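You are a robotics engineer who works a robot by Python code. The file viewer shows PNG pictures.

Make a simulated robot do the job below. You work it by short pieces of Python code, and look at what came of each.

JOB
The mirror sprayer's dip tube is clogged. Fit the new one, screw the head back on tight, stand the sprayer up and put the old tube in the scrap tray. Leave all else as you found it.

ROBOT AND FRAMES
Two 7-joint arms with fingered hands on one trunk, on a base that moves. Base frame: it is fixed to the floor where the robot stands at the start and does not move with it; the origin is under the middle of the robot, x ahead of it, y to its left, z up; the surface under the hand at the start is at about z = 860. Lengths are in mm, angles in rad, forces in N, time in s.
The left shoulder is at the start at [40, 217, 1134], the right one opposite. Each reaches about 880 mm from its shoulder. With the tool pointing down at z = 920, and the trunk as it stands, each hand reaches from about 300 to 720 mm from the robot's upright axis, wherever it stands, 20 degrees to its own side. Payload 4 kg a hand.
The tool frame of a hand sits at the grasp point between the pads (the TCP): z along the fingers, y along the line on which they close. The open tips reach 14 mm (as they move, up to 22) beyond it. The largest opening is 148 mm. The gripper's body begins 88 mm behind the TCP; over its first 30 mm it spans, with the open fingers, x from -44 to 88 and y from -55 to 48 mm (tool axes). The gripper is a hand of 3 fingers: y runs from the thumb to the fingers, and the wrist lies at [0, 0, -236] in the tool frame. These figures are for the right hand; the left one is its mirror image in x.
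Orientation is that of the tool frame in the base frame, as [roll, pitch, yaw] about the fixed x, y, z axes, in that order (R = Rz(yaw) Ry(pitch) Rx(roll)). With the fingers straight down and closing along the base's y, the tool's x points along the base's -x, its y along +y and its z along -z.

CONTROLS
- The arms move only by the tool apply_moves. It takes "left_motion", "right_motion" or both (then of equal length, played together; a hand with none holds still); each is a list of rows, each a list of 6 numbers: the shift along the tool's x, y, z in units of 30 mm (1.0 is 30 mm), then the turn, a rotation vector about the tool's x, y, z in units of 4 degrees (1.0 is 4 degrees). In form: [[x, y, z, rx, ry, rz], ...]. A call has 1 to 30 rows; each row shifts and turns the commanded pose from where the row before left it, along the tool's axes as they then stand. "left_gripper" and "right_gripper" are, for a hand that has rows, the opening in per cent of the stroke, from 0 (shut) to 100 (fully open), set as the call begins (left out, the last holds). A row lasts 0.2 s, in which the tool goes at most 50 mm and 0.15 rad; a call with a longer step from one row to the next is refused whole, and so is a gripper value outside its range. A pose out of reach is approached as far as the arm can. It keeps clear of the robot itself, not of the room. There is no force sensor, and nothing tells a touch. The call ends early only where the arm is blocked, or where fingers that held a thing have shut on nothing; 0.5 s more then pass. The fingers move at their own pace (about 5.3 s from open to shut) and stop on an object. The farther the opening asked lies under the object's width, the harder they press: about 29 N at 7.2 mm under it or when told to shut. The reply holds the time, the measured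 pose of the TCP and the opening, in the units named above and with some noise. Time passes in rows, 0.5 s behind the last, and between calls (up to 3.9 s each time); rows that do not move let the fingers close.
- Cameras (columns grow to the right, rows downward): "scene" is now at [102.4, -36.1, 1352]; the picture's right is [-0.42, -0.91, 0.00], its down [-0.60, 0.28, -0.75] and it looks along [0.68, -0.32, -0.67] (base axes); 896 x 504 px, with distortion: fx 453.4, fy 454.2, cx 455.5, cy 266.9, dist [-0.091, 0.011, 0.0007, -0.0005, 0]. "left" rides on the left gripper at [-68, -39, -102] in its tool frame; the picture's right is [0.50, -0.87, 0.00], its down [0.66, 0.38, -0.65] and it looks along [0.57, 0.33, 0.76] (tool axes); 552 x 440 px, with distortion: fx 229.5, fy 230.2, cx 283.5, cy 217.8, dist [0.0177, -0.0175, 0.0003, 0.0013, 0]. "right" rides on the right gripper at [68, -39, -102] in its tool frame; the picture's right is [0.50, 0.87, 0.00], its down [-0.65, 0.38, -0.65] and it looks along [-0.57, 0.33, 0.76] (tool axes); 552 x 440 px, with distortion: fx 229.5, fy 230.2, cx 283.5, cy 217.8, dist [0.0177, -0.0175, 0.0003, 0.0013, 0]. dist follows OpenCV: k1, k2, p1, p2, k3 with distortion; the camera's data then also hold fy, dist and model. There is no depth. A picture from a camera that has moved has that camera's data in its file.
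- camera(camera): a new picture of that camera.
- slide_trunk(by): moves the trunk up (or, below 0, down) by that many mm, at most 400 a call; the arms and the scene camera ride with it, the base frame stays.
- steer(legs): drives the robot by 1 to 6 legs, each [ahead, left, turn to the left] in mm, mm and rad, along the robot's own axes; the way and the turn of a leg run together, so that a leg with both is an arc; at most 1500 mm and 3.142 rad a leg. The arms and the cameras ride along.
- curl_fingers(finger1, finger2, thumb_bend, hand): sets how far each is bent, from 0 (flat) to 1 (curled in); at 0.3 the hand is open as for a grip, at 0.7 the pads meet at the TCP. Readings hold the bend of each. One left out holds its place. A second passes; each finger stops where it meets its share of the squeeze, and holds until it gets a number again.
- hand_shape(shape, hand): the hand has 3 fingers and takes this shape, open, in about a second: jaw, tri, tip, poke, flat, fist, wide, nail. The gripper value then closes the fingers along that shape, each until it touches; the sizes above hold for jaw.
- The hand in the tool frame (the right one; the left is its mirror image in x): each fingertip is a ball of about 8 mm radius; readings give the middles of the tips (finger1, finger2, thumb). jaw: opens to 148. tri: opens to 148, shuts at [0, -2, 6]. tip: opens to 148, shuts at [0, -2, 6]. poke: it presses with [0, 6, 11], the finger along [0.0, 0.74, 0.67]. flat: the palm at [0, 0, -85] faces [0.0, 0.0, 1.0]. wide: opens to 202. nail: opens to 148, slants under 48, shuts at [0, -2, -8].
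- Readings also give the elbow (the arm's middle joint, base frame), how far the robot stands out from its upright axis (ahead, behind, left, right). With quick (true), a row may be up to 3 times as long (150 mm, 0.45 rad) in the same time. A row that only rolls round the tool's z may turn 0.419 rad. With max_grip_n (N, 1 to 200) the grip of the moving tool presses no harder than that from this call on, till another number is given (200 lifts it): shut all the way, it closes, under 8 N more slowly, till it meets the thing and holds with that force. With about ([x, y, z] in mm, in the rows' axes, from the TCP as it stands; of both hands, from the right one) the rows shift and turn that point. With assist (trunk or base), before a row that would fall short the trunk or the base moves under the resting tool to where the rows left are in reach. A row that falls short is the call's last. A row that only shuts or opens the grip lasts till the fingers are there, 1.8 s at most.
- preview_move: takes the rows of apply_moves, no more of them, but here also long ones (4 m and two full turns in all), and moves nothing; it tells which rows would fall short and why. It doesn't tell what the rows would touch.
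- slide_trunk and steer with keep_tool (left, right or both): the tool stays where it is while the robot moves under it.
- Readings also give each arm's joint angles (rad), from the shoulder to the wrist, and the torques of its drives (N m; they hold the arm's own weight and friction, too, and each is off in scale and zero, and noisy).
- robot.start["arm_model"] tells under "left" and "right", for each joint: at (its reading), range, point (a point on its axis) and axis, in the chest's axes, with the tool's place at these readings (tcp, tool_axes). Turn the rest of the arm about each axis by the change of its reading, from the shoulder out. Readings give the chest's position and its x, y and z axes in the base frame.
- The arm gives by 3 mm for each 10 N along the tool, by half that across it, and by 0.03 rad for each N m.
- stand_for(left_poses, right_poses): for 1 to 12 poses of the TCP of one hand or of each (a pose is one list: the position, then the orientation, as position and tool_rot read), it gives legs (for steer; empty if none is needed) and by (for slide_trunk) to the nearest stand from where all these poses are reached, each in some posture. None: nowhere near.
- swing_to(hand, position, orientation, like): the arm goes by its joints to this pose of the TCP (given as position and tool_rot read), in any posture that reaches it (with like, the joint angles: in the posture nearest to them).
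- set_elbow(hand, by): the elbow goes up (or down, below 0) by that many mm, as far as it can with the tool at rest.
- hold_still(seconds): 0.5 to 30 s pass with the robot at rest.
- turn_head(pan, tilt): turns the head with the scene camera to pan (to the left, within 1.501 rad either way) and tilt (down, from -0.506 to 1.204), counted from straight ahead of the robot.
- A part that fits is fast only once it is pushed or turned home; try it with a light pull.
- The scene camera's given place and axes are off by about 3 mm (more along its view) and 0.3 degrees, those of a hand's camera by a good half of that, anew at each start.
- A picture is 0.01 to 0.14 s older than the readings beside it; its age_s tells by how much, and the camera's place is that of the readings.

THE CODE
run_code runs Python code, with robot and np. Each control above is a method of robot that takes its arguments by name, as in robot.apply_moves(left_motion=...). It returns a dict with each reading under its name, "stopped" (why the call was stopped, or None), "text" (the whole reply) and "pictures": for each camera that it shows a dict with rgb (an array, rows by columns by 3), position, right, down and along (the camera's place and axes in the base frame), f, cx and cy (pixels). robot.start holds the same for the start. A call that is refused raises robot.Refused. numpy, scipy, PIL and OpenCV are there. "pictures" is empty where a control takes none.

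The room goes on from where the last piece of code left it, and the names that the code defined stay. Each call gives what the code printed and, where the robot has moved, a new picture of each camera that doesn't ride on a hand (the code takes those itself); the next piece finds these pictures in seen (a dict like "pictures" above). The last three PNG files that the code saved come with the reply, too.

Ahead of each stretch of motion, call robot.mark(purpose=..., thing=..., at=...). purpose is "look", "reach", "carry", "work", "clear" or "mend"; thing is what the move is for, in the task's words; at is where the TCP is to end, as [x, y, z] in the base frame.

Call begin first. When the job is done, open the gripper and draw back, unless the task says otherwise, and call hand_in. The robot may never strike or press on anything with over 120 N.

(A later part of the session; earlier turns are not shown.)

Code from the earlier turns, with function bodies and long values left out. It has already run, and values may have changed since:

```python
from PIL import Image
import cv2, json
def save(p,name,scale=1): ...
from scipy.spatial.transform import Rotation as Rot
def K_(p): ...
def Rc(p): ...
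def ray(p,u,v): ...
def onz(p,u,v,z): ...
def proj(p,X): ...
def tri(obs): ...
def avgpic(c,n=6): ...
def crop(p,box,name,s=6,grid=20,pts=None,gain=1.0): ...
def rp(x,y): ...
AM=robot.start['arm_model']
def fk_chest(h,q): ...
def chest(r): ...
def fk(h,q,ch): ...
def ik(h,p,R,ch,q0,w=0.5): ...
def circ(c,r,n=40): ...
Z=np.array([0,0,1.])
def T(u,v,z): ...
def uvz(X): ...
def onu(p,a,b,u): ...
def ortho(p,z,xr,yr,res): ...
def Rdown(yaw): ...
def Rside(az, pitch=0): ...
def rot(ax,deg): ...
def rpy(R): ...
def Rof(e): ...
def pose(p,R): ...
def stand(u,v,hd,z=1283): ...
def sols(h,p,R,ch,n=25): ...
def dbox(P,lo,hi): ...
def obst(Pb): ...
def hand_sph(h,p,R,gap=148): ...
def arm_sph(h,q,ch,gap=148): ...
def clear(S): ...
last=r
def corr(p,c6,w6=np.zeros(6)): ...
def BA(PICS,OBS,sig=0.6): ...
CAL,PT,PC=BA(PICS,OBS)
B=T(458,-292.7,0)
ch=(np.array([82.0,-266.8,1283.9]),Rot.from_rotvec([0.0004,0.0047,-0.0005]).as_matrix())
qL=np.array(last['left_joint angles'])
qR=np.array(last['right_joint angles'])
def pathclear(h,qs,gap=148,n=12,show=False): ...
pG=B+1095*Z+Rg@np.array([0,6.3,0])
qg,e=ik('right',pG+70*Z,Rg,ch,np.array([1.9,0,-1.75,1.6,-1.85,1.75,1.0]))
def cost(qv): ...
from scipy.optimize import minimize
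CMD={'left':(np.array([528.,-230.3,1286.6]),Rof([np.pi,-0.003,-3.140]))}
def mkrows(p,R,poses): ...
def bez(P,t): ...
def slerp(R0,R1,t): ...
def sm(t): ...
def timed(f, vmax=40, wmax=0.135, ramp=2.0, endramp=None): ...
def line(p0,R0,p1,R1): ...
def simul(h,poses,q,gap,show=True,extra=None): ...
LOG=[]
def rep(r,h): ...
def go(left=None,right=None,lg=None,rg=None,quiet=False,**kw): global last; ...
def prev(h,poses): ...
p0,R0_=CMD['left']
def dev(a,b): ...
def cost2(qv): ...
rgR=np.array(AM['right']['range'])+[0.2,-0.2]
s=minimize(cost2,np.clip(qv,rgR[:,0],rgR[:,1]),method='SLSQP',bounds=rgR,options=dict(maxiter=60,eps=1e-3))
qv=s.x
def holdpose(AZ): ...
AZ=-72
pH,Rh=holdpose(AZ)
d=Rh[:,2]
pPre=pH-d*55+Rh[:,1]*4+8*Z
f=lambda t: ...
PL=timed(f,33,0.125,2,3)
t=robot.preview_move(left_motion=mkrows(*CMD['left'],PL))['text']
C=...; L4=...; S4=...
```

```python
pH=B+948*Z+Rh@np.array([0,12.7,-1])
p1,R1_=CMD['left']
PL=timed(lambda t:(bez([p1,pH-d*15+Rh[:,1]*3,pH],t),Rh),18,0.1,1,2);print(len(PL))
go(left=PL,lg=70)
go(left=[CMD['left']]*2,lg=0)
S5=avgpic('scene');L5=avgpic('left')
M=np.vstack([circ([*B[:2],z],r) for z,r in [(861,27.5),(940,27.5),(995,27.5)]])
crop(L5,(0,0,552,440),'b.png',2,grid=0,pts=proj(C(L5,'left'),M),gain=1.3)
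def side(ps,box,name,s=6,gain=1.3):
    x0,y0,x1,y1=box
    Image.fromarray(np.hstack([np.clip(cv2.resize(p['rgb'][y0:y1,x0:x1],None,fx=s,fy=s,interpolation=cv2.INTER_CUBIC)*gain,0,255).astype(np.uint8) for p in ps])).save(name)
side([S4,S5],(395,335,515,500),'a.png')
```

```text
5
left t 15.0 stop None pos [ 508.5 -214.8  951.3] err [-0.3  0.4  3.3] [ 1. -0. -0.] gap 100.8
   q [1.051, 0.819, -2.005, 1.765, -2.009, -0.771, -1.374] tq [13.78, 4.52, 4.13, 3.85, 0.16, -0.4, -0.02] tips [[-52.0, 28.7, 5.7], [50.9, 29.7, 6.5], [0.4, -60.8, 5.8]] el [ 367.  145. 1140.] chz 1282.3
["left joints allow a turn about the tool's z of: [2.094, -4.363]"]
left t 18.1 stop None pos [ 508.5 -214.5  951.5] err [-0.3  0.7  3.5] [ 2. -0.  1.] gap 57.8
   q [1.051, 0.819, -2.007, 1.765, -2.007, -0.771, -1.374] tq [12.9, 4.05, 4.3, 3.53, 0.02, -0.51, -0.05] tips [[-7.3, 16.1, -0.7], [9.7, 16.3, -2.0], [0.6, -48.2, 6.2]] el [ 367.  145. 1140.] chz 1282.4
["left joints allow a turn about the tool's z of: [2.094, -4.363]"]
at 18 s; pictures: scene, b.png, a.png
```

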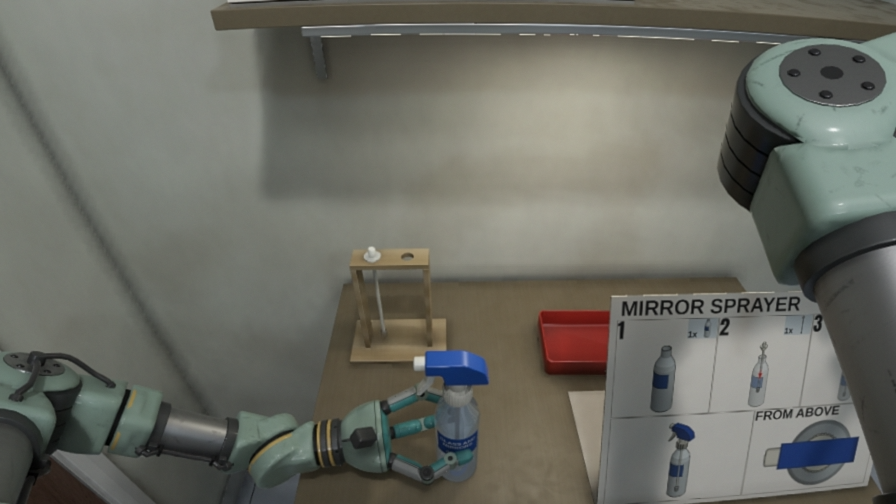

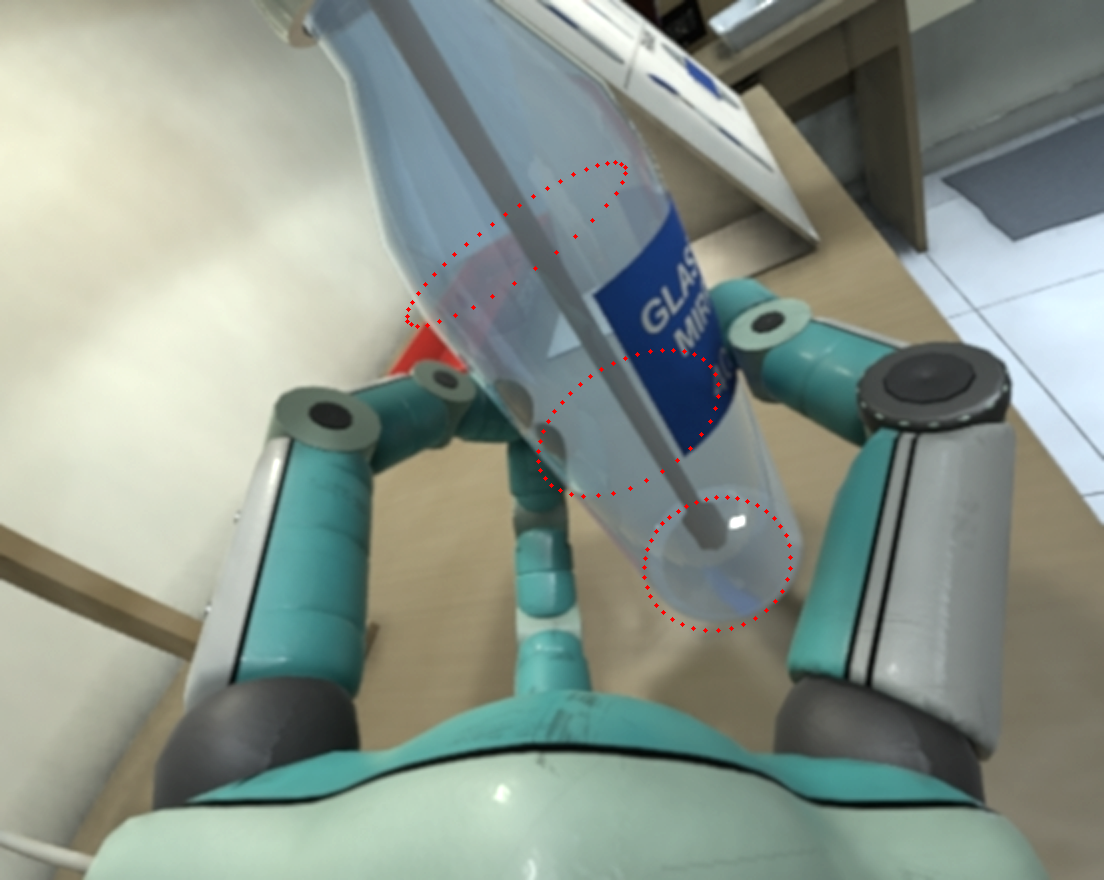

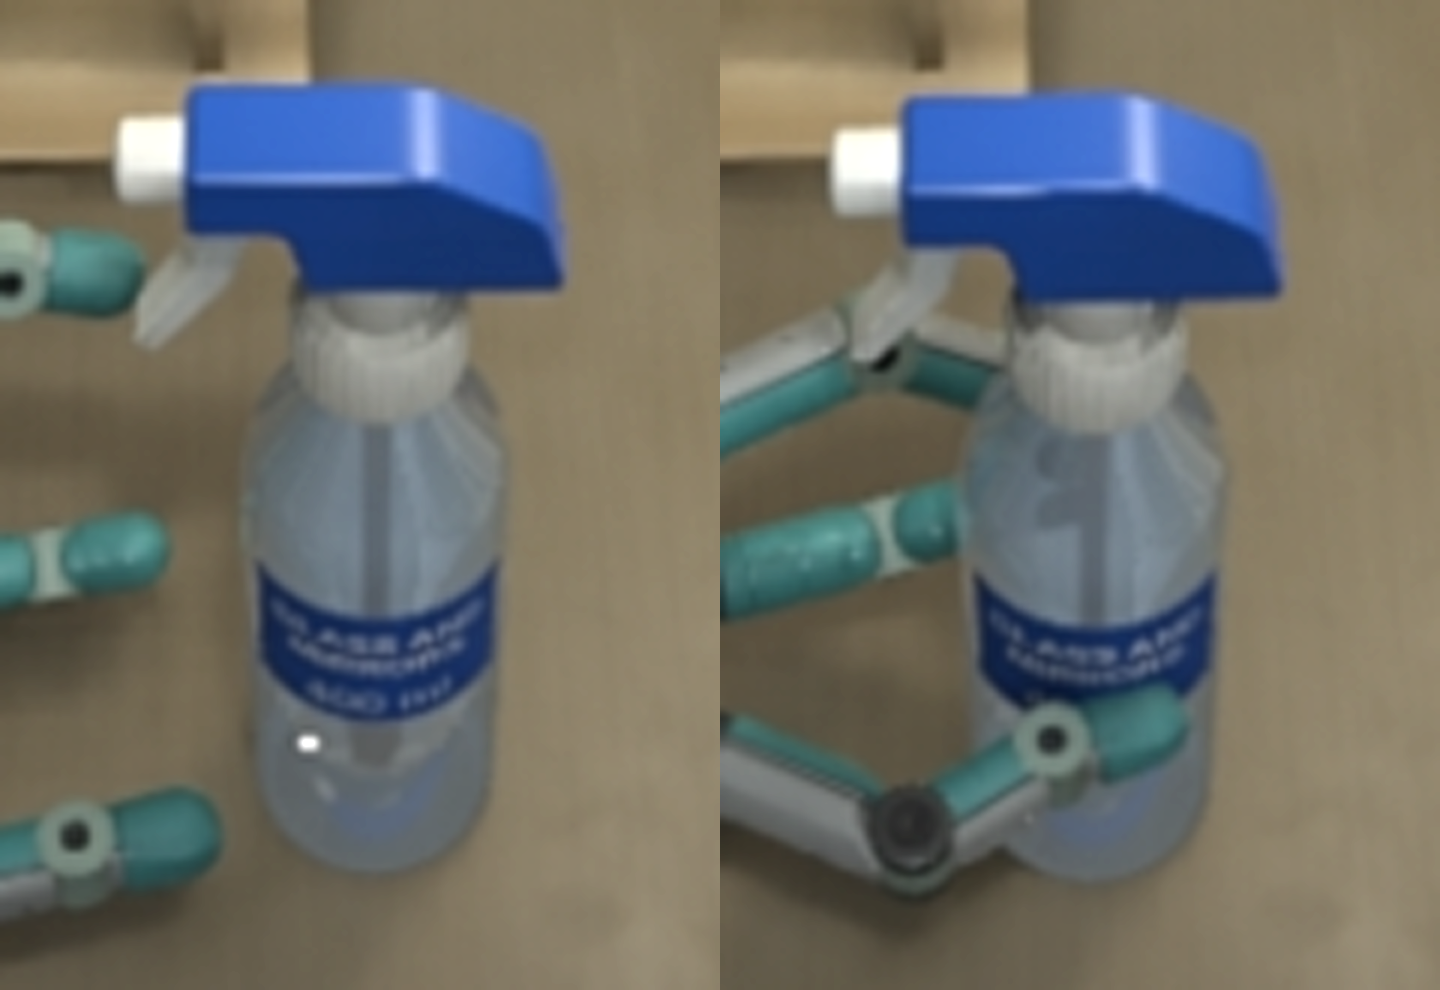

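```python
print(last['text'])
for r,c in LOG: print(r['left_bend'],r['left_finger_gap'],r['left_fingertips'])
Rl=Rof(last['left_tool_rot']);tp=np.array(last['left_fingertips'])@Rl.T+last['left_position']
crop(L5,(120,110,440,330),'a.png',5,grid=20,pts=proj(C(L5,'left'),tp),gain=1.4)
crop(L5,(110,0,400,200),'b.png',5,grid=20,gain=1.3)
crop(L4,(170,0,400,260),'c.png',5,grid=20,gain=1.3)
```

```text
clock: 18.1
left_position: [508.5, -214.5, 951.5]
left_tool_rot: [2.649, 1.569, 1.393]
left_finger_gap: 57.8
left_shape: jaw
left_bend: [0.69, 0.68, 0.49]
left_fingertips: [[-7.3, 16.1, -0.7], [9.7, 16.3, -2.0], [0.6, -48.2, 6.2]]
left_joint angles: [1.051, 0.819, -2.007, 1.765, -2.007, -0.771, -1.374]
left_joint torques: [12.9, 4.05, 4.3, 3.53, 0.02, -0.51, -0.05]
left_elbow: [341.3, 198.7, 1139.6]
right_position: [477.3, -710.8, 1233.9]
right_tool_rot: [-3.141, -0.001, -3.141]
right_finger_gap: 147.8
right_shape: jaw
right_bend: [0.3, 0.3, 0.3]
right_fingertips: [[71.4, 41.0, 5.6], [-70.0, 41.2, 6.5], [0.0, -81.6, 5.5]]
right_joint angles: [1.868, -0.187, 1.323, 1.756, 0.401, 2.265, -0.894]
right_joint torques: [17.3, -1.0, -6.1, -1.68, 0.01, 0.12, -0.13]
right_elbow: [463.5, -439.7, 1399.5]
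left joints allow a turn about the tool's z of: [2.094, -4.363]
trunk travel left (down, up): [-454.0, 52.0]
robot x, y, heading: [74.8, -266.8, 0.002]
stands out: [482.0, 276.0, 543.0, 537.0]
chest position: [81.7, -265.1, 1282.4]
chest axes: [[1.0, 0.0005, -0.0043], [-0.0005, 1.0, -0.0005], [0.0043, 0.0005, 1.0]]
head pan, tilt: [0.122, 0.7]
[0.39, 0.39, 0.39] 114.1 [[-57.8, 31.4, 6.2], [56.7, 33.0, 5.9], [-0.5, -64.9, 5.9]]
[0.42, 0.42, 0.43] 100.8 [[-52.0, 28.7, 5.7], [50.9, 29.7, 6.5], [0.4, -60.8, 5.8]]
[0.69, 0.68, 0.49] 57.8 [[-7.3, 16.1, -0.7], [9.7, 16.3, -2.0], [0.6, -48.2, 6.2]]
at 18 s; pictures: a.png, b.png, c.png
```

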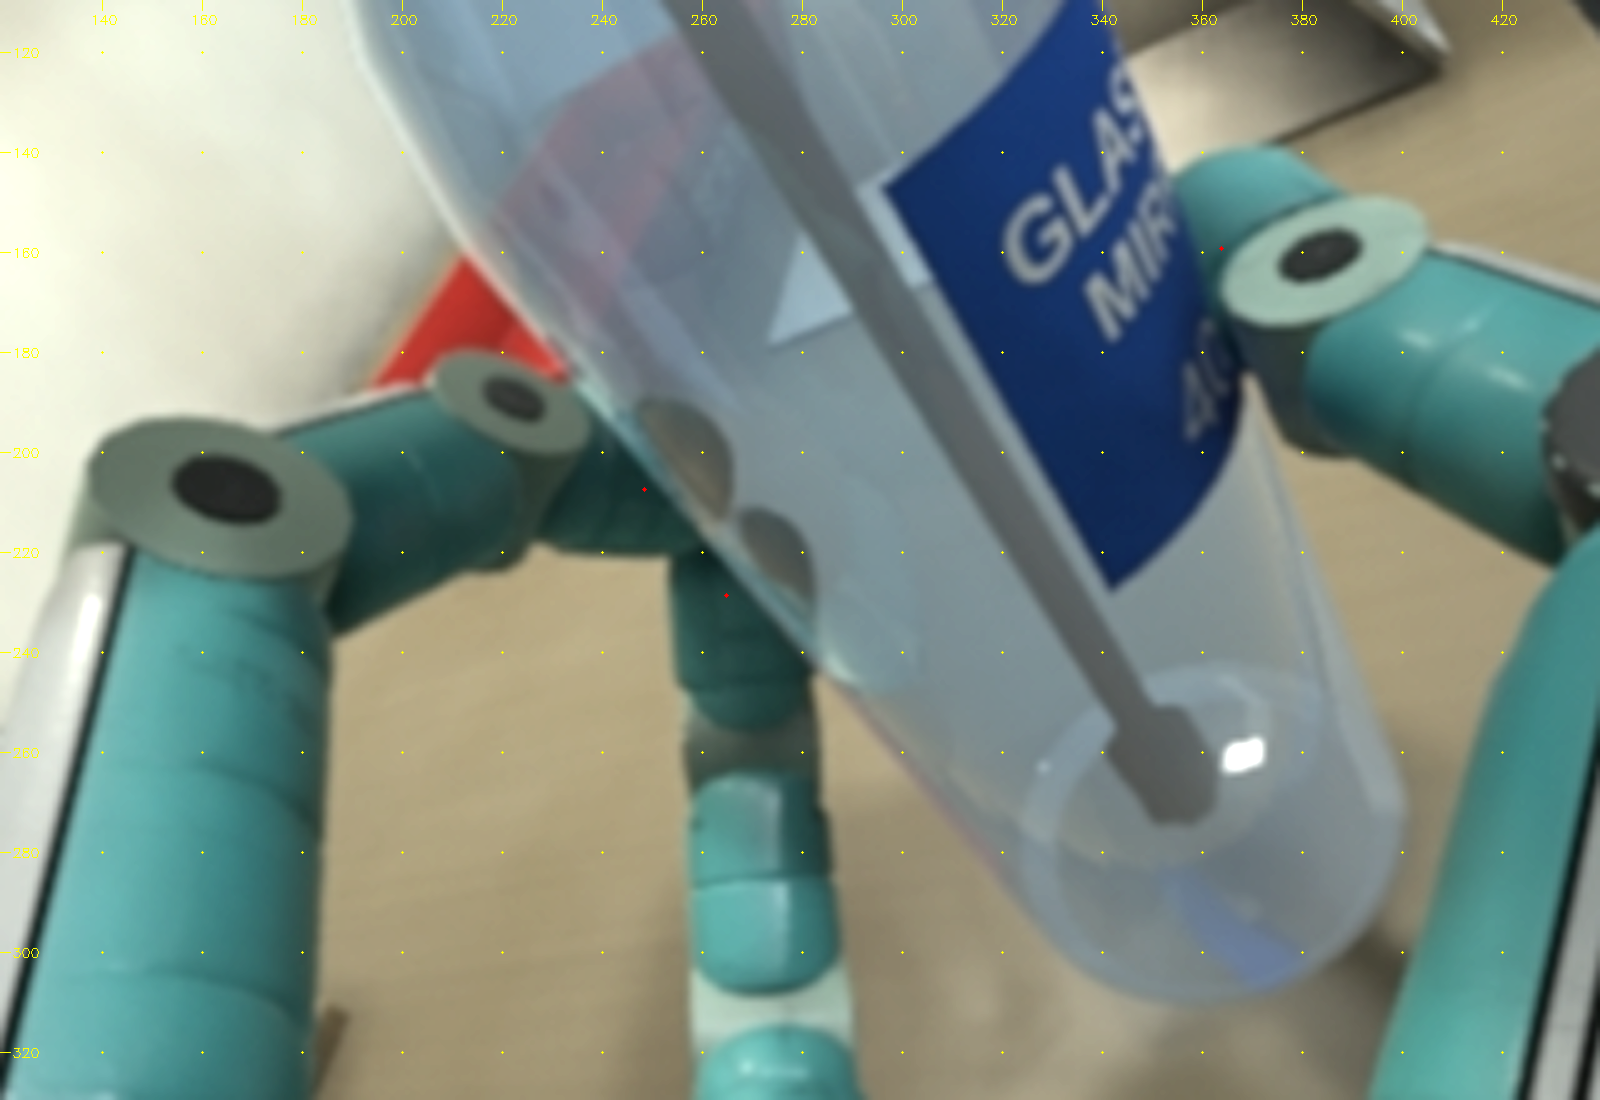

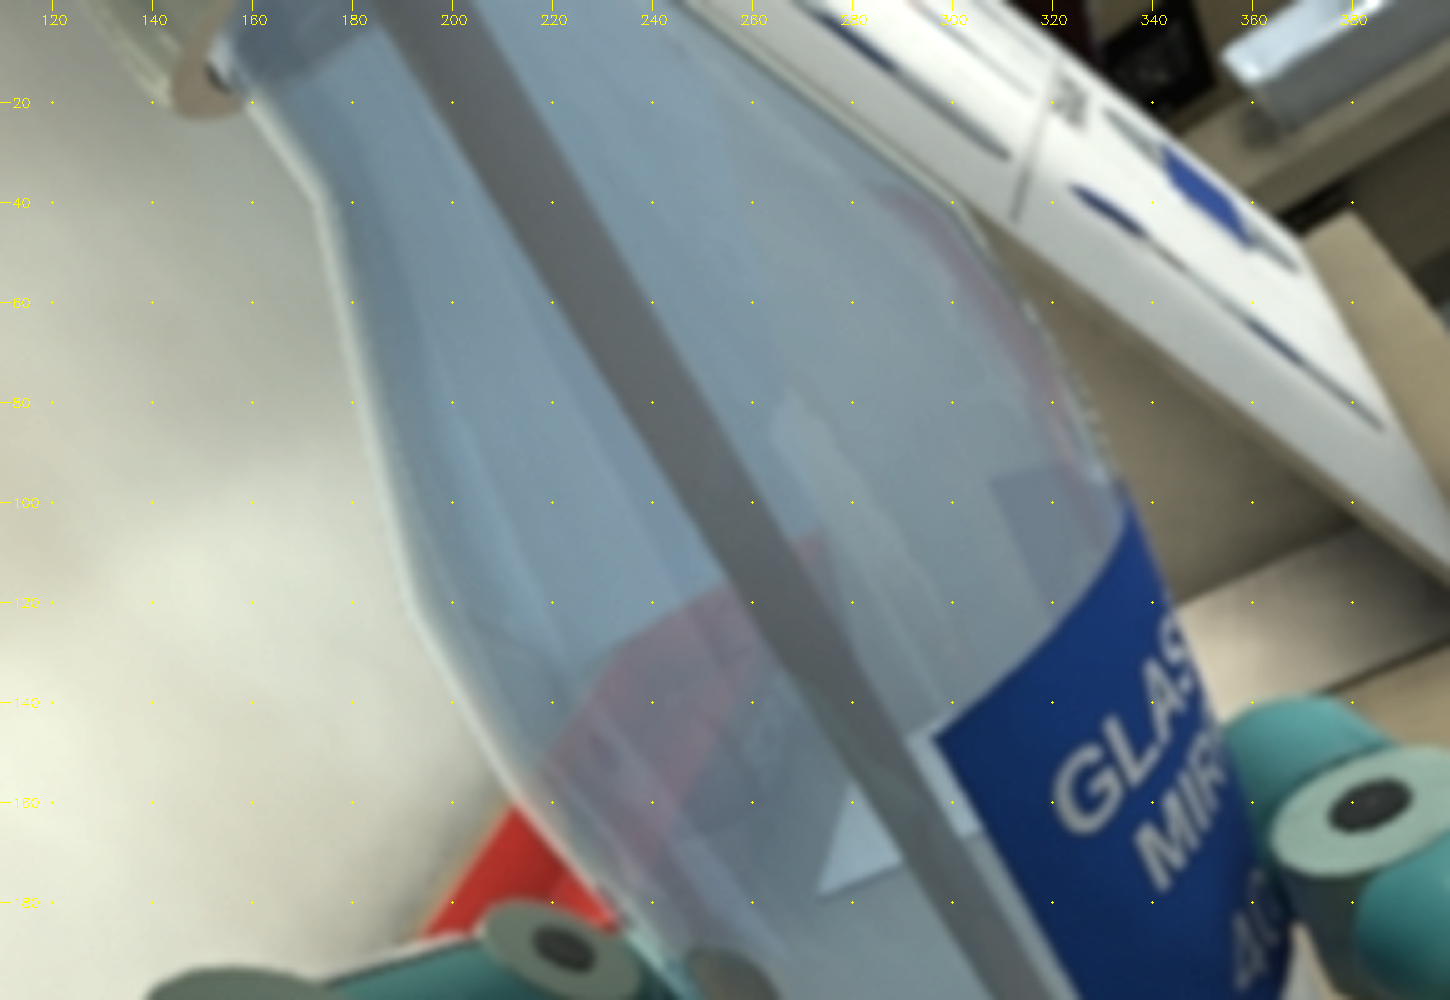

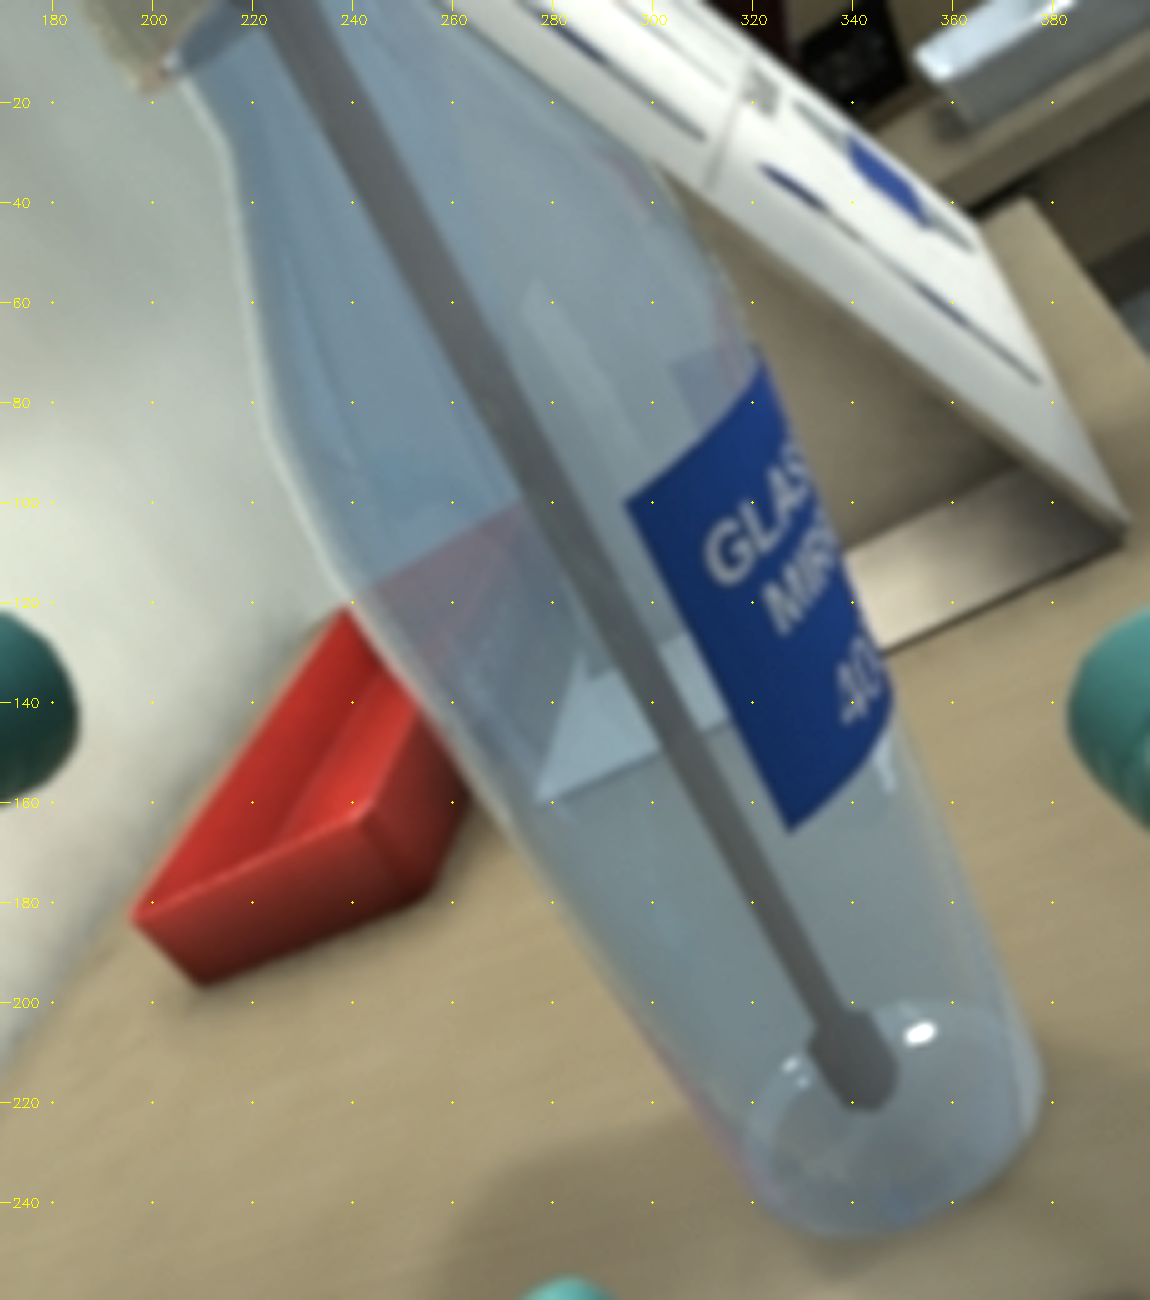

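```python
def segd(P,a,b):
    t=np.clip((P-a)@(b-a)/((b-a)@(b-a)),0,1);return np.linalg.norm(P-a-t[:,None]*(b-a),axis=1)
def selfc(h,q,gap=148):
    p,R,J=fk(h,q,ch);S=hand_sph(h,p,R,gap);A=arm_sph(h,q,ch,gap)[:-5]
    return dict(upper=(segd(S[:,:3],J[1],J[3])-S[:,3]-60).min(),rhead=(np.linalg.norm(A[:,:3]-[100,-266,1490],axis=1)-A[:,3]-130).min(),torso=(segd(A[:,:3],np.array([80,-266,0.]),np.array([80,-266,1250.]))-A[:,3]-170).min())
def cost3(qv):
    Ps=[];pen=0;zs=[]
    for a,b in [(qR,qv),(qv,qg)]:
        P=[]
        for t in np.linspace(0,1,7):
            q=a+(b-a)*t;S=arm_sph('right',q,ch);p,R,J=fk('right',q,ch);P.append(p);zs.append(R[:,2])
            for k,v in obst(S[:,:3]).items(): pen+=max(0,(40 if k=='head' else 70)-(v-S[:,3]).min())**2
            for v in selfc('right',q).values(): pen+=max(0,40-v)**2
        Ps+=P;P=np.array(P);e=P[-1]-P[0];t=np.clip((P-P[0])@e/(e@e),0,1)
        pen+=max(0,np.linalg.norm(P-P[0]-t[:,None]*e,axis=1).max()-150)**2+max(0,min(P[0,2],P[-1,2])-P[:,2].min()-25)**2
    return np.linalg.norm(np.diff(Ps,axis=0),axis=1).sum()+100*np.linalg.norm(np.diff(zs,axis=0),axis=1).sum()+0.2*pen+20*(np.abs(qv-qR).max()+np.abs(qg-qv).max())+20*(qv[6]-0.05)**2
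res=[]
for x0 in [[1.1,-0.1,-0.1,1.4,-0.8,2.6,0],[1.0,1.0,0,1.0,-0.8,2.6,0],[0.8,0.3,-0.2,2.0,-0.8,2.6,0],[1.0,0.5,0,1.5,1.5,2.0,0]]:
    s=minimize(cost3,np.array(x0),method='SLSQP',bounds=rgR,options=dict(maxiter=30,eps=1e-3));res.append((s.fun,s.x));print(s.fun,s.x)
qv=min(res,key=lambda a:a[0])[1]
print(pathclear('right',[qR,qv,qg],n=7,show=True),selfc('right',qv))
# other wrist branch
qg2,e=ik('right',pG+70*Z,Rdown(8.7),ch,np.array([1.94,0.12,-1.66,1.71,2.3,-1.7,2.0]));print(qg2,e,dev(qR,qg2))
print(pathclear('right',[qR,qg2],n=9,show=True))
print(pathclear('right',[qR,qg],n=9,show=True))
```

```text
1289.892364888047 [ 1.223  0.121 -0.182  1.942 -1.265  2.662  1.253]
1289.153988995499 [ 1.236  0.132 -0.176  1.954 -1.268  2.662  1.301]
1289.5070837634316 [ 1.241  0.14  -0.183  1.945 -1.245  2.662  1.262]
1290.172620383757 [ 1.278  0.184 -0.158  1.932 -1.221  2.662  1.203]
[ 357. -776. 1237.] [ 0. -0. -1.] el [ 390. -508. 1399.] card 136
[ 269. -783. 1274.] [-0.29 -0.07 -0.96] el [ 397. -526. 1369.] shelf 190
[ 205. -756. 1323.] [-0.53 -0.07 -0.84] el [ 402. -542. 1337.] shelf 192
[ 172. -701. 1369.] [-0.71 -0.01 -0.7 ] el [ 403. -556. 1304.] card 164
[ 169. -630. 1396.] [-0.81  0.08 -0.58] el [ 401. -569. 1268.] card 138
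[ 187. -553. 1392.] [-0.85  0.17 -0.5 ] el [ 395. -580. 1231.] card 118
[ 214. -484. 1355.] [-0.85  0.23 -0.47] el [ 384. -591. 1194.] card 108
[ 214. -484. 1355.] [-0.85  0.23 -0.47] el [ 384. -591. 1194.] card 108
[ 228. -408. 1358.] [-0.8   0.25 -0.54] el [ 394. -585. 1233.] card 120
[ 246. -340. 1337.] [-0.72  0.27 -0.64] el [ 399. -578. 1272.] card 142
[ 276. -288. 1297.] [-0.59  0.26 -0.76] el [ 399. -573. 1309.] head 163
[ 321. -261. 1247.] [-0.42  0.22 -0.88] el [ 396. -568. 1346.] head 102
[ 381. -262. 1199.] [-0.22  0.13 -0.97] el [ 389. -564. 1381.] head 57
[ 452. -293. 1165.] [-0. -0. -1.] el [ 378. -562. 1415.] head 54
{'table': 278, 'shelf': 144, 'rack': 168, 'tray': 316, 'card': 108, 'bottle': 110, 'head': 54} {'upper': np.float64(39.93156112851513), 'rhead': np.float64(76.21239868446219), 'torso': np.float64(92.52650805089405)}
[ 1.906  0.126 -1.615  1.714  2.484 -1.845  2.003] 0.0002263523507293661 (np.float64(727.4316857437074), np.float64(0.0))
[ 357. -776. 1237.] [ 0. -0. -1.] el [ 390. -508. 1399.] card 136
[ 281. -882. 1384.] [-0.15 -0.61 -0.78] el [ 386. -517. 1411.] shelf 200
[ 205. -885. 1602.] [-0.35 -0.92 -0.16] el [ 382. -523. 1420.] shelf 204
[ 157. -734. 1808.] [-0.5  -0.68  0.54] el [ 379. -527. 1425.] shelf 207
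[ 171. -468. 1891.] [-0.47  0.03  0.88] el [ 378. -531. 1427.] shelf 208
[ 248. -210. 1796.] [-0.27  0.74  0.61] el [ 378. -535. 1425.] shelf 208
[ 349.  -84. 1569.] [-0.02  1.   -0.08] el [ 380. -541. 1420.] shelf 199
[ 425. -130. 1325.] [ 0.09  0.66 -0.75] el [ 381. -550. 1413.] shelf 161
[ 452. -293. 1165.] [ 0.  0. -1.] el [ 382. -563. 1404.] head 48
{'table': 290, 'shelf': 144, 'rack': 201, 'tray': 299, 'card': 119, 'bottle': 112, 'head': 48}
[ 357. -776. 1237.] [ 0. -0. -1.] el [ 390. -508. 1399.] card 136
[ 245. -795. 1352.] [-0.29 -0.25 -0.92] el [ 385. -517. 1412.] shelf 201
[ 147. -735. 1465.] [-0.58 -0.31 -0.76] el [ 381. -523. 1423.] shelf 205
[  86. -610. 1542.] [-0.78 -0.18 -0.6 ] el [ 377. -526. 1430.] shelf 209
[  80. -453. 1558.] [-0.84  0.06 -0.54] el [ 376. -529. 1433.] shelf 210
[ 132. -309. 1508.] [-0.74  0.29 -0.61] el [ 376. -533. 1432.] shelf 210
[ 228. -223. 1406.] [-0.51  0.37 -0.77] el [ 377. -539. 1428.] shelf 209
[ 344. -217. 1280.] [-0.24  0.27 -0.93] el [ 378. -549. 1422.] head 159
[ 452. -293. 1165.] [-0. -0. -1.] el [ 378. -562. 1415.] head 54
{'table': 290, 'shelf': 144, 'rack': 168, 'tray': 316, 'card': 136, 'bottle': 110, 'head': 54}
at 18 s; pictures: none, as the robot has not moved
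```

```python
qv=np.array([1.236,0.132,-0.176,1.954,-1.268,2.64,0.9]);print(selfc('right',qv))
Rg=Rdown(188.7+0.7); pG=B+np.array([-1.6,0,0])+1090*Z+Rg@np.array([0,4.0,0])
qg,e=ik('right',pG+85*Z,Rg,ch,np.array([1.98,0.1,-1.72,1.7,-1.72,1.75,0.9]));print(qg,e,dev(qR,qv),dev(qv,qg),pathclear('right',[qR,qv,qg]))
pv,Rv,_=fk('right',qv,ch)
robot.mark(purpose='reach',thing='spray head',at=[float(x) for x in pG])
r=robot.swing_to(hand='right',position=[float(x) for x in pv],orientation=[float(x) for x in rpy(Rv)],like=[float(x) for x in qv]);last=r
CMD['right']=(pv,Rv);rep(r,'right')
q=np.array(r['right_joint angles']);c=pathclear('right',[q,qg]);print(c,dev(q,qg))
if not r['stopped'] and min(c.values())>35 and dev(q,qg)[0]<190:
    r=robot.swing_to(hand='right',position=[float(x) for x in pG+85*Z],orientation=[float(x) for x in rpy(Rg)],like=[float(x) for x in qg]);last=r
    CMD['right']=(pG+85*Z,Rg);rep(r,'right');print(r['text'])
    S6=avgpic('scene');L6=avgpic('left');R6=avgpic('right')
    crop(R6,(0,0,552,440),'b.png',2,grid=0,gain=1.3)
    crop(R6,(200,60,370,260),'a.png',6,grid=10,gain=1.3,pts=proj(C(R6,'right'),[PT[k] for k in PT if k[0]=='h' and k!='hole']))
```

```text
{'upper': np.float64(13.689271731200634), 'rhead': np.float64(84.52799517240032), 'torso': np.float64(84.81948968946415)}
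[ 1.992  0.119 -1.694  1.699 -1.703  1.751  0.825] 2.6366612115480066e-05 (np.float64(154.5119144581558), np.float64(0.0)) (np.float64(123.01463793485416), np.float64(0.0)) {'table': 277, 'shelf': 144, 'rack': 173, 'tray': 323, 'card': 108, 'bottle': 112, 'head': 59}
right t 24.0 stop None pos [ 284.5 -442.  1355.7] err [ 0.2 -0.5 -0. ] [-2. -3. -1.] gap 147.8
   q [1.857, 0.759, -1.318, 1.97, -0.915, 2.323, 0.023] tq [15.01, -1.1, 5.53, -1.0, 0.82, 0.45, 0.01] tips [[71.4, 41.0, 5.6], [-70.0, 41.2, 6.5], [0.0, -81.6, 5.5]] el [ 276. -762. 1371.] chz 1282.8
{'table': 300, 'shelf': 142, 'rack': 173, 'tray': 325, 'card': 163, 'bottle': 112, 'head': 57} (np.float64(16.449418055068907), np.float64(0.0))
right t 26.8 stop None pos [ 491.2 -220.5 1175.4] err [-0.3  0.2  0.4] [ 1.  3. -2.] gap 147.8
   q [1.997, 0.126, -1.686, 1.723, -1.702, 1.752, 0.846] tq [16.76, 2.05, 5.47, -1.92, -0.03, 0.11, -0.14] tips [[71.4, 41.0, 5.6], [-70.0, 41.2, 6.5], [0.0, -81.6, 5.5]] el [ 374. -562. 1433.] chz 1284.3
clock: 26.8
left_position: [508.6, -213.6, 950.9]
left_tool_rot: [-3.036, 1.569, 1.992]
left_finger_gap: 58.8
left_shape: jaw
left_bend: [0.69, 0.68, 0.47]
left_fingertips: [[-8.4, 13.7, 0.3], [10.6, 13.8, -0.2], [0.4, -49.3, 6.4]]
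left_joint angles: [1.047, 0.817, -2.007, 1.763, -2.007, -0.773, -1.375]
left_joint torques: [12.81, 4.23, 4.17, 3.68, -0.02, -0.24, -0.07]
left_elbow: [344.7, 195.6, 1141.6]
right_position: [491.2, -220.5, 1175.4]
right_tool_rot: [3.139, 0.001, -1.409]
right_finger_gap: 147.8
right_shape: jaw
right_bend: [0.3, 0.3, 0.3]
right_fingertips: [[71.4, 41.0, 5.6], [-70.0, 41.2, 6.5], [0.0, -81.6, 5.5]]
right_joint angles: [1.997, 0.126, -1.686, 1.723, -1.702, 1.752, 0.846]
right_joint torques: [16.76, 2.05, 5.47, -1.92, -0.03, 0.11, -0.14]
right_elbow: [454.6, -499.1, 1433.4]
trunk travel left (down, up): [-454.0, 52.0]
robot x, y, heading: [74.8, -266.8, 0.002]
stands out: [505.0, 276.0, 543.0, 288.0]
chest position: [83.4, -264.3, 1284.3]
chest axes: [[1.0, 0.0005, -0.0042], [-0.0005, 1.0, -0.0013], [0.0042, 0.0013, 1.0]]
head pan, tilt: [0.122, 0.7]
at 27 s; pictures: scene, b.png, a.png
```

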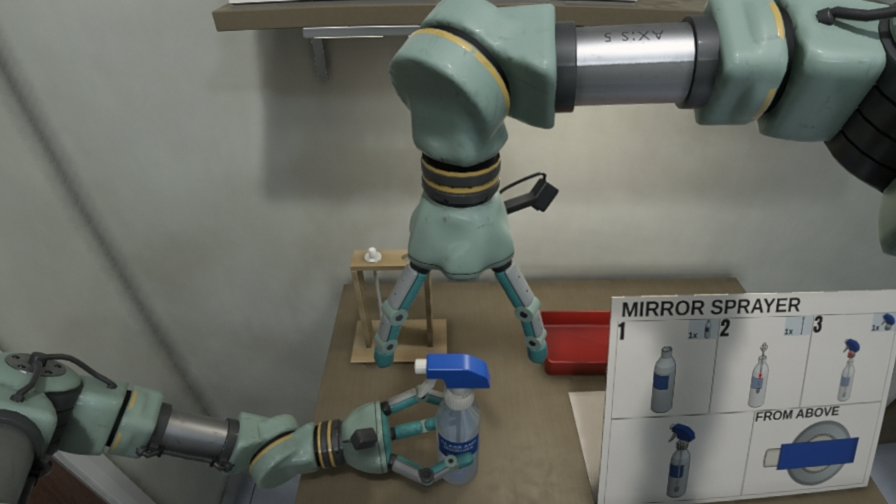

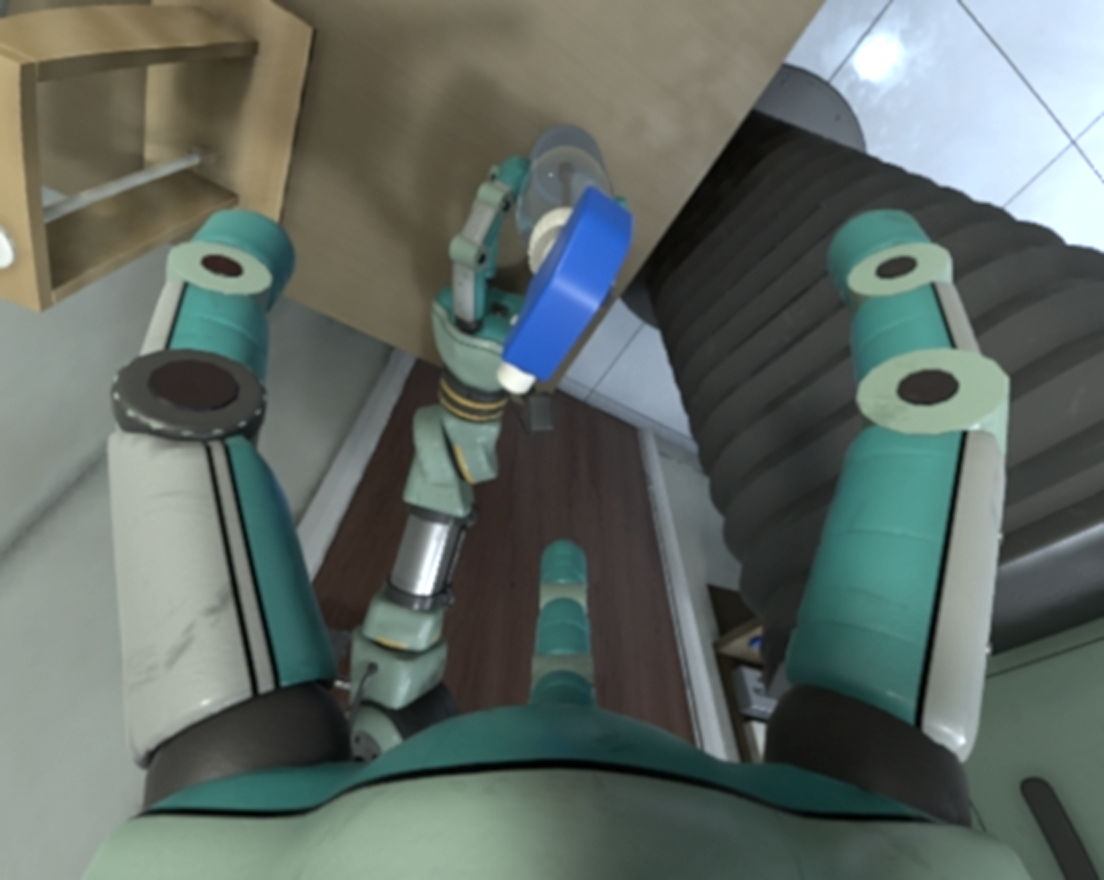

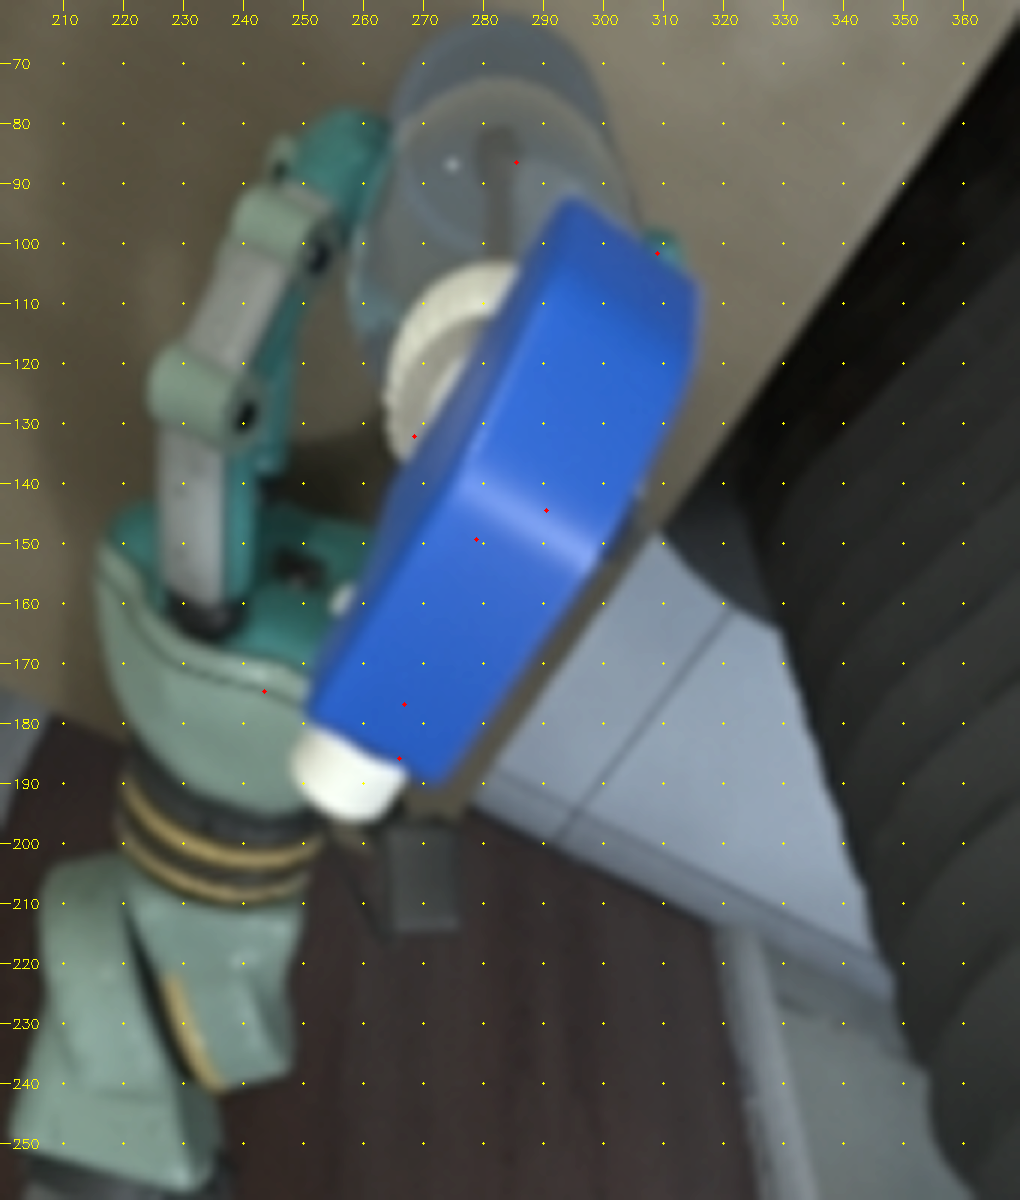

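```python
side([L5,L6],(110,0,440,330),'a.png',3)
crop(S6,(360,325,560,500),'b.png',7,grid=10,gain=1.3,pts=proj(C(S6,'scene'),np.vstack([[PT[k] for k in PT if k[0]=='h' or k[:4]=='base'],np.array(last['right_fingertips'])@Rof(last['right_tool_rot']).T+last['right_position']])))
crop(R6,(0,0,170,170),'c.png',6,grid=10,gain=1.3,pts=proj(C(R6,'right'),[PT[k] for k in PT]))
```

```text
at 27 s; pictures: a.png, b.png, c.png
```

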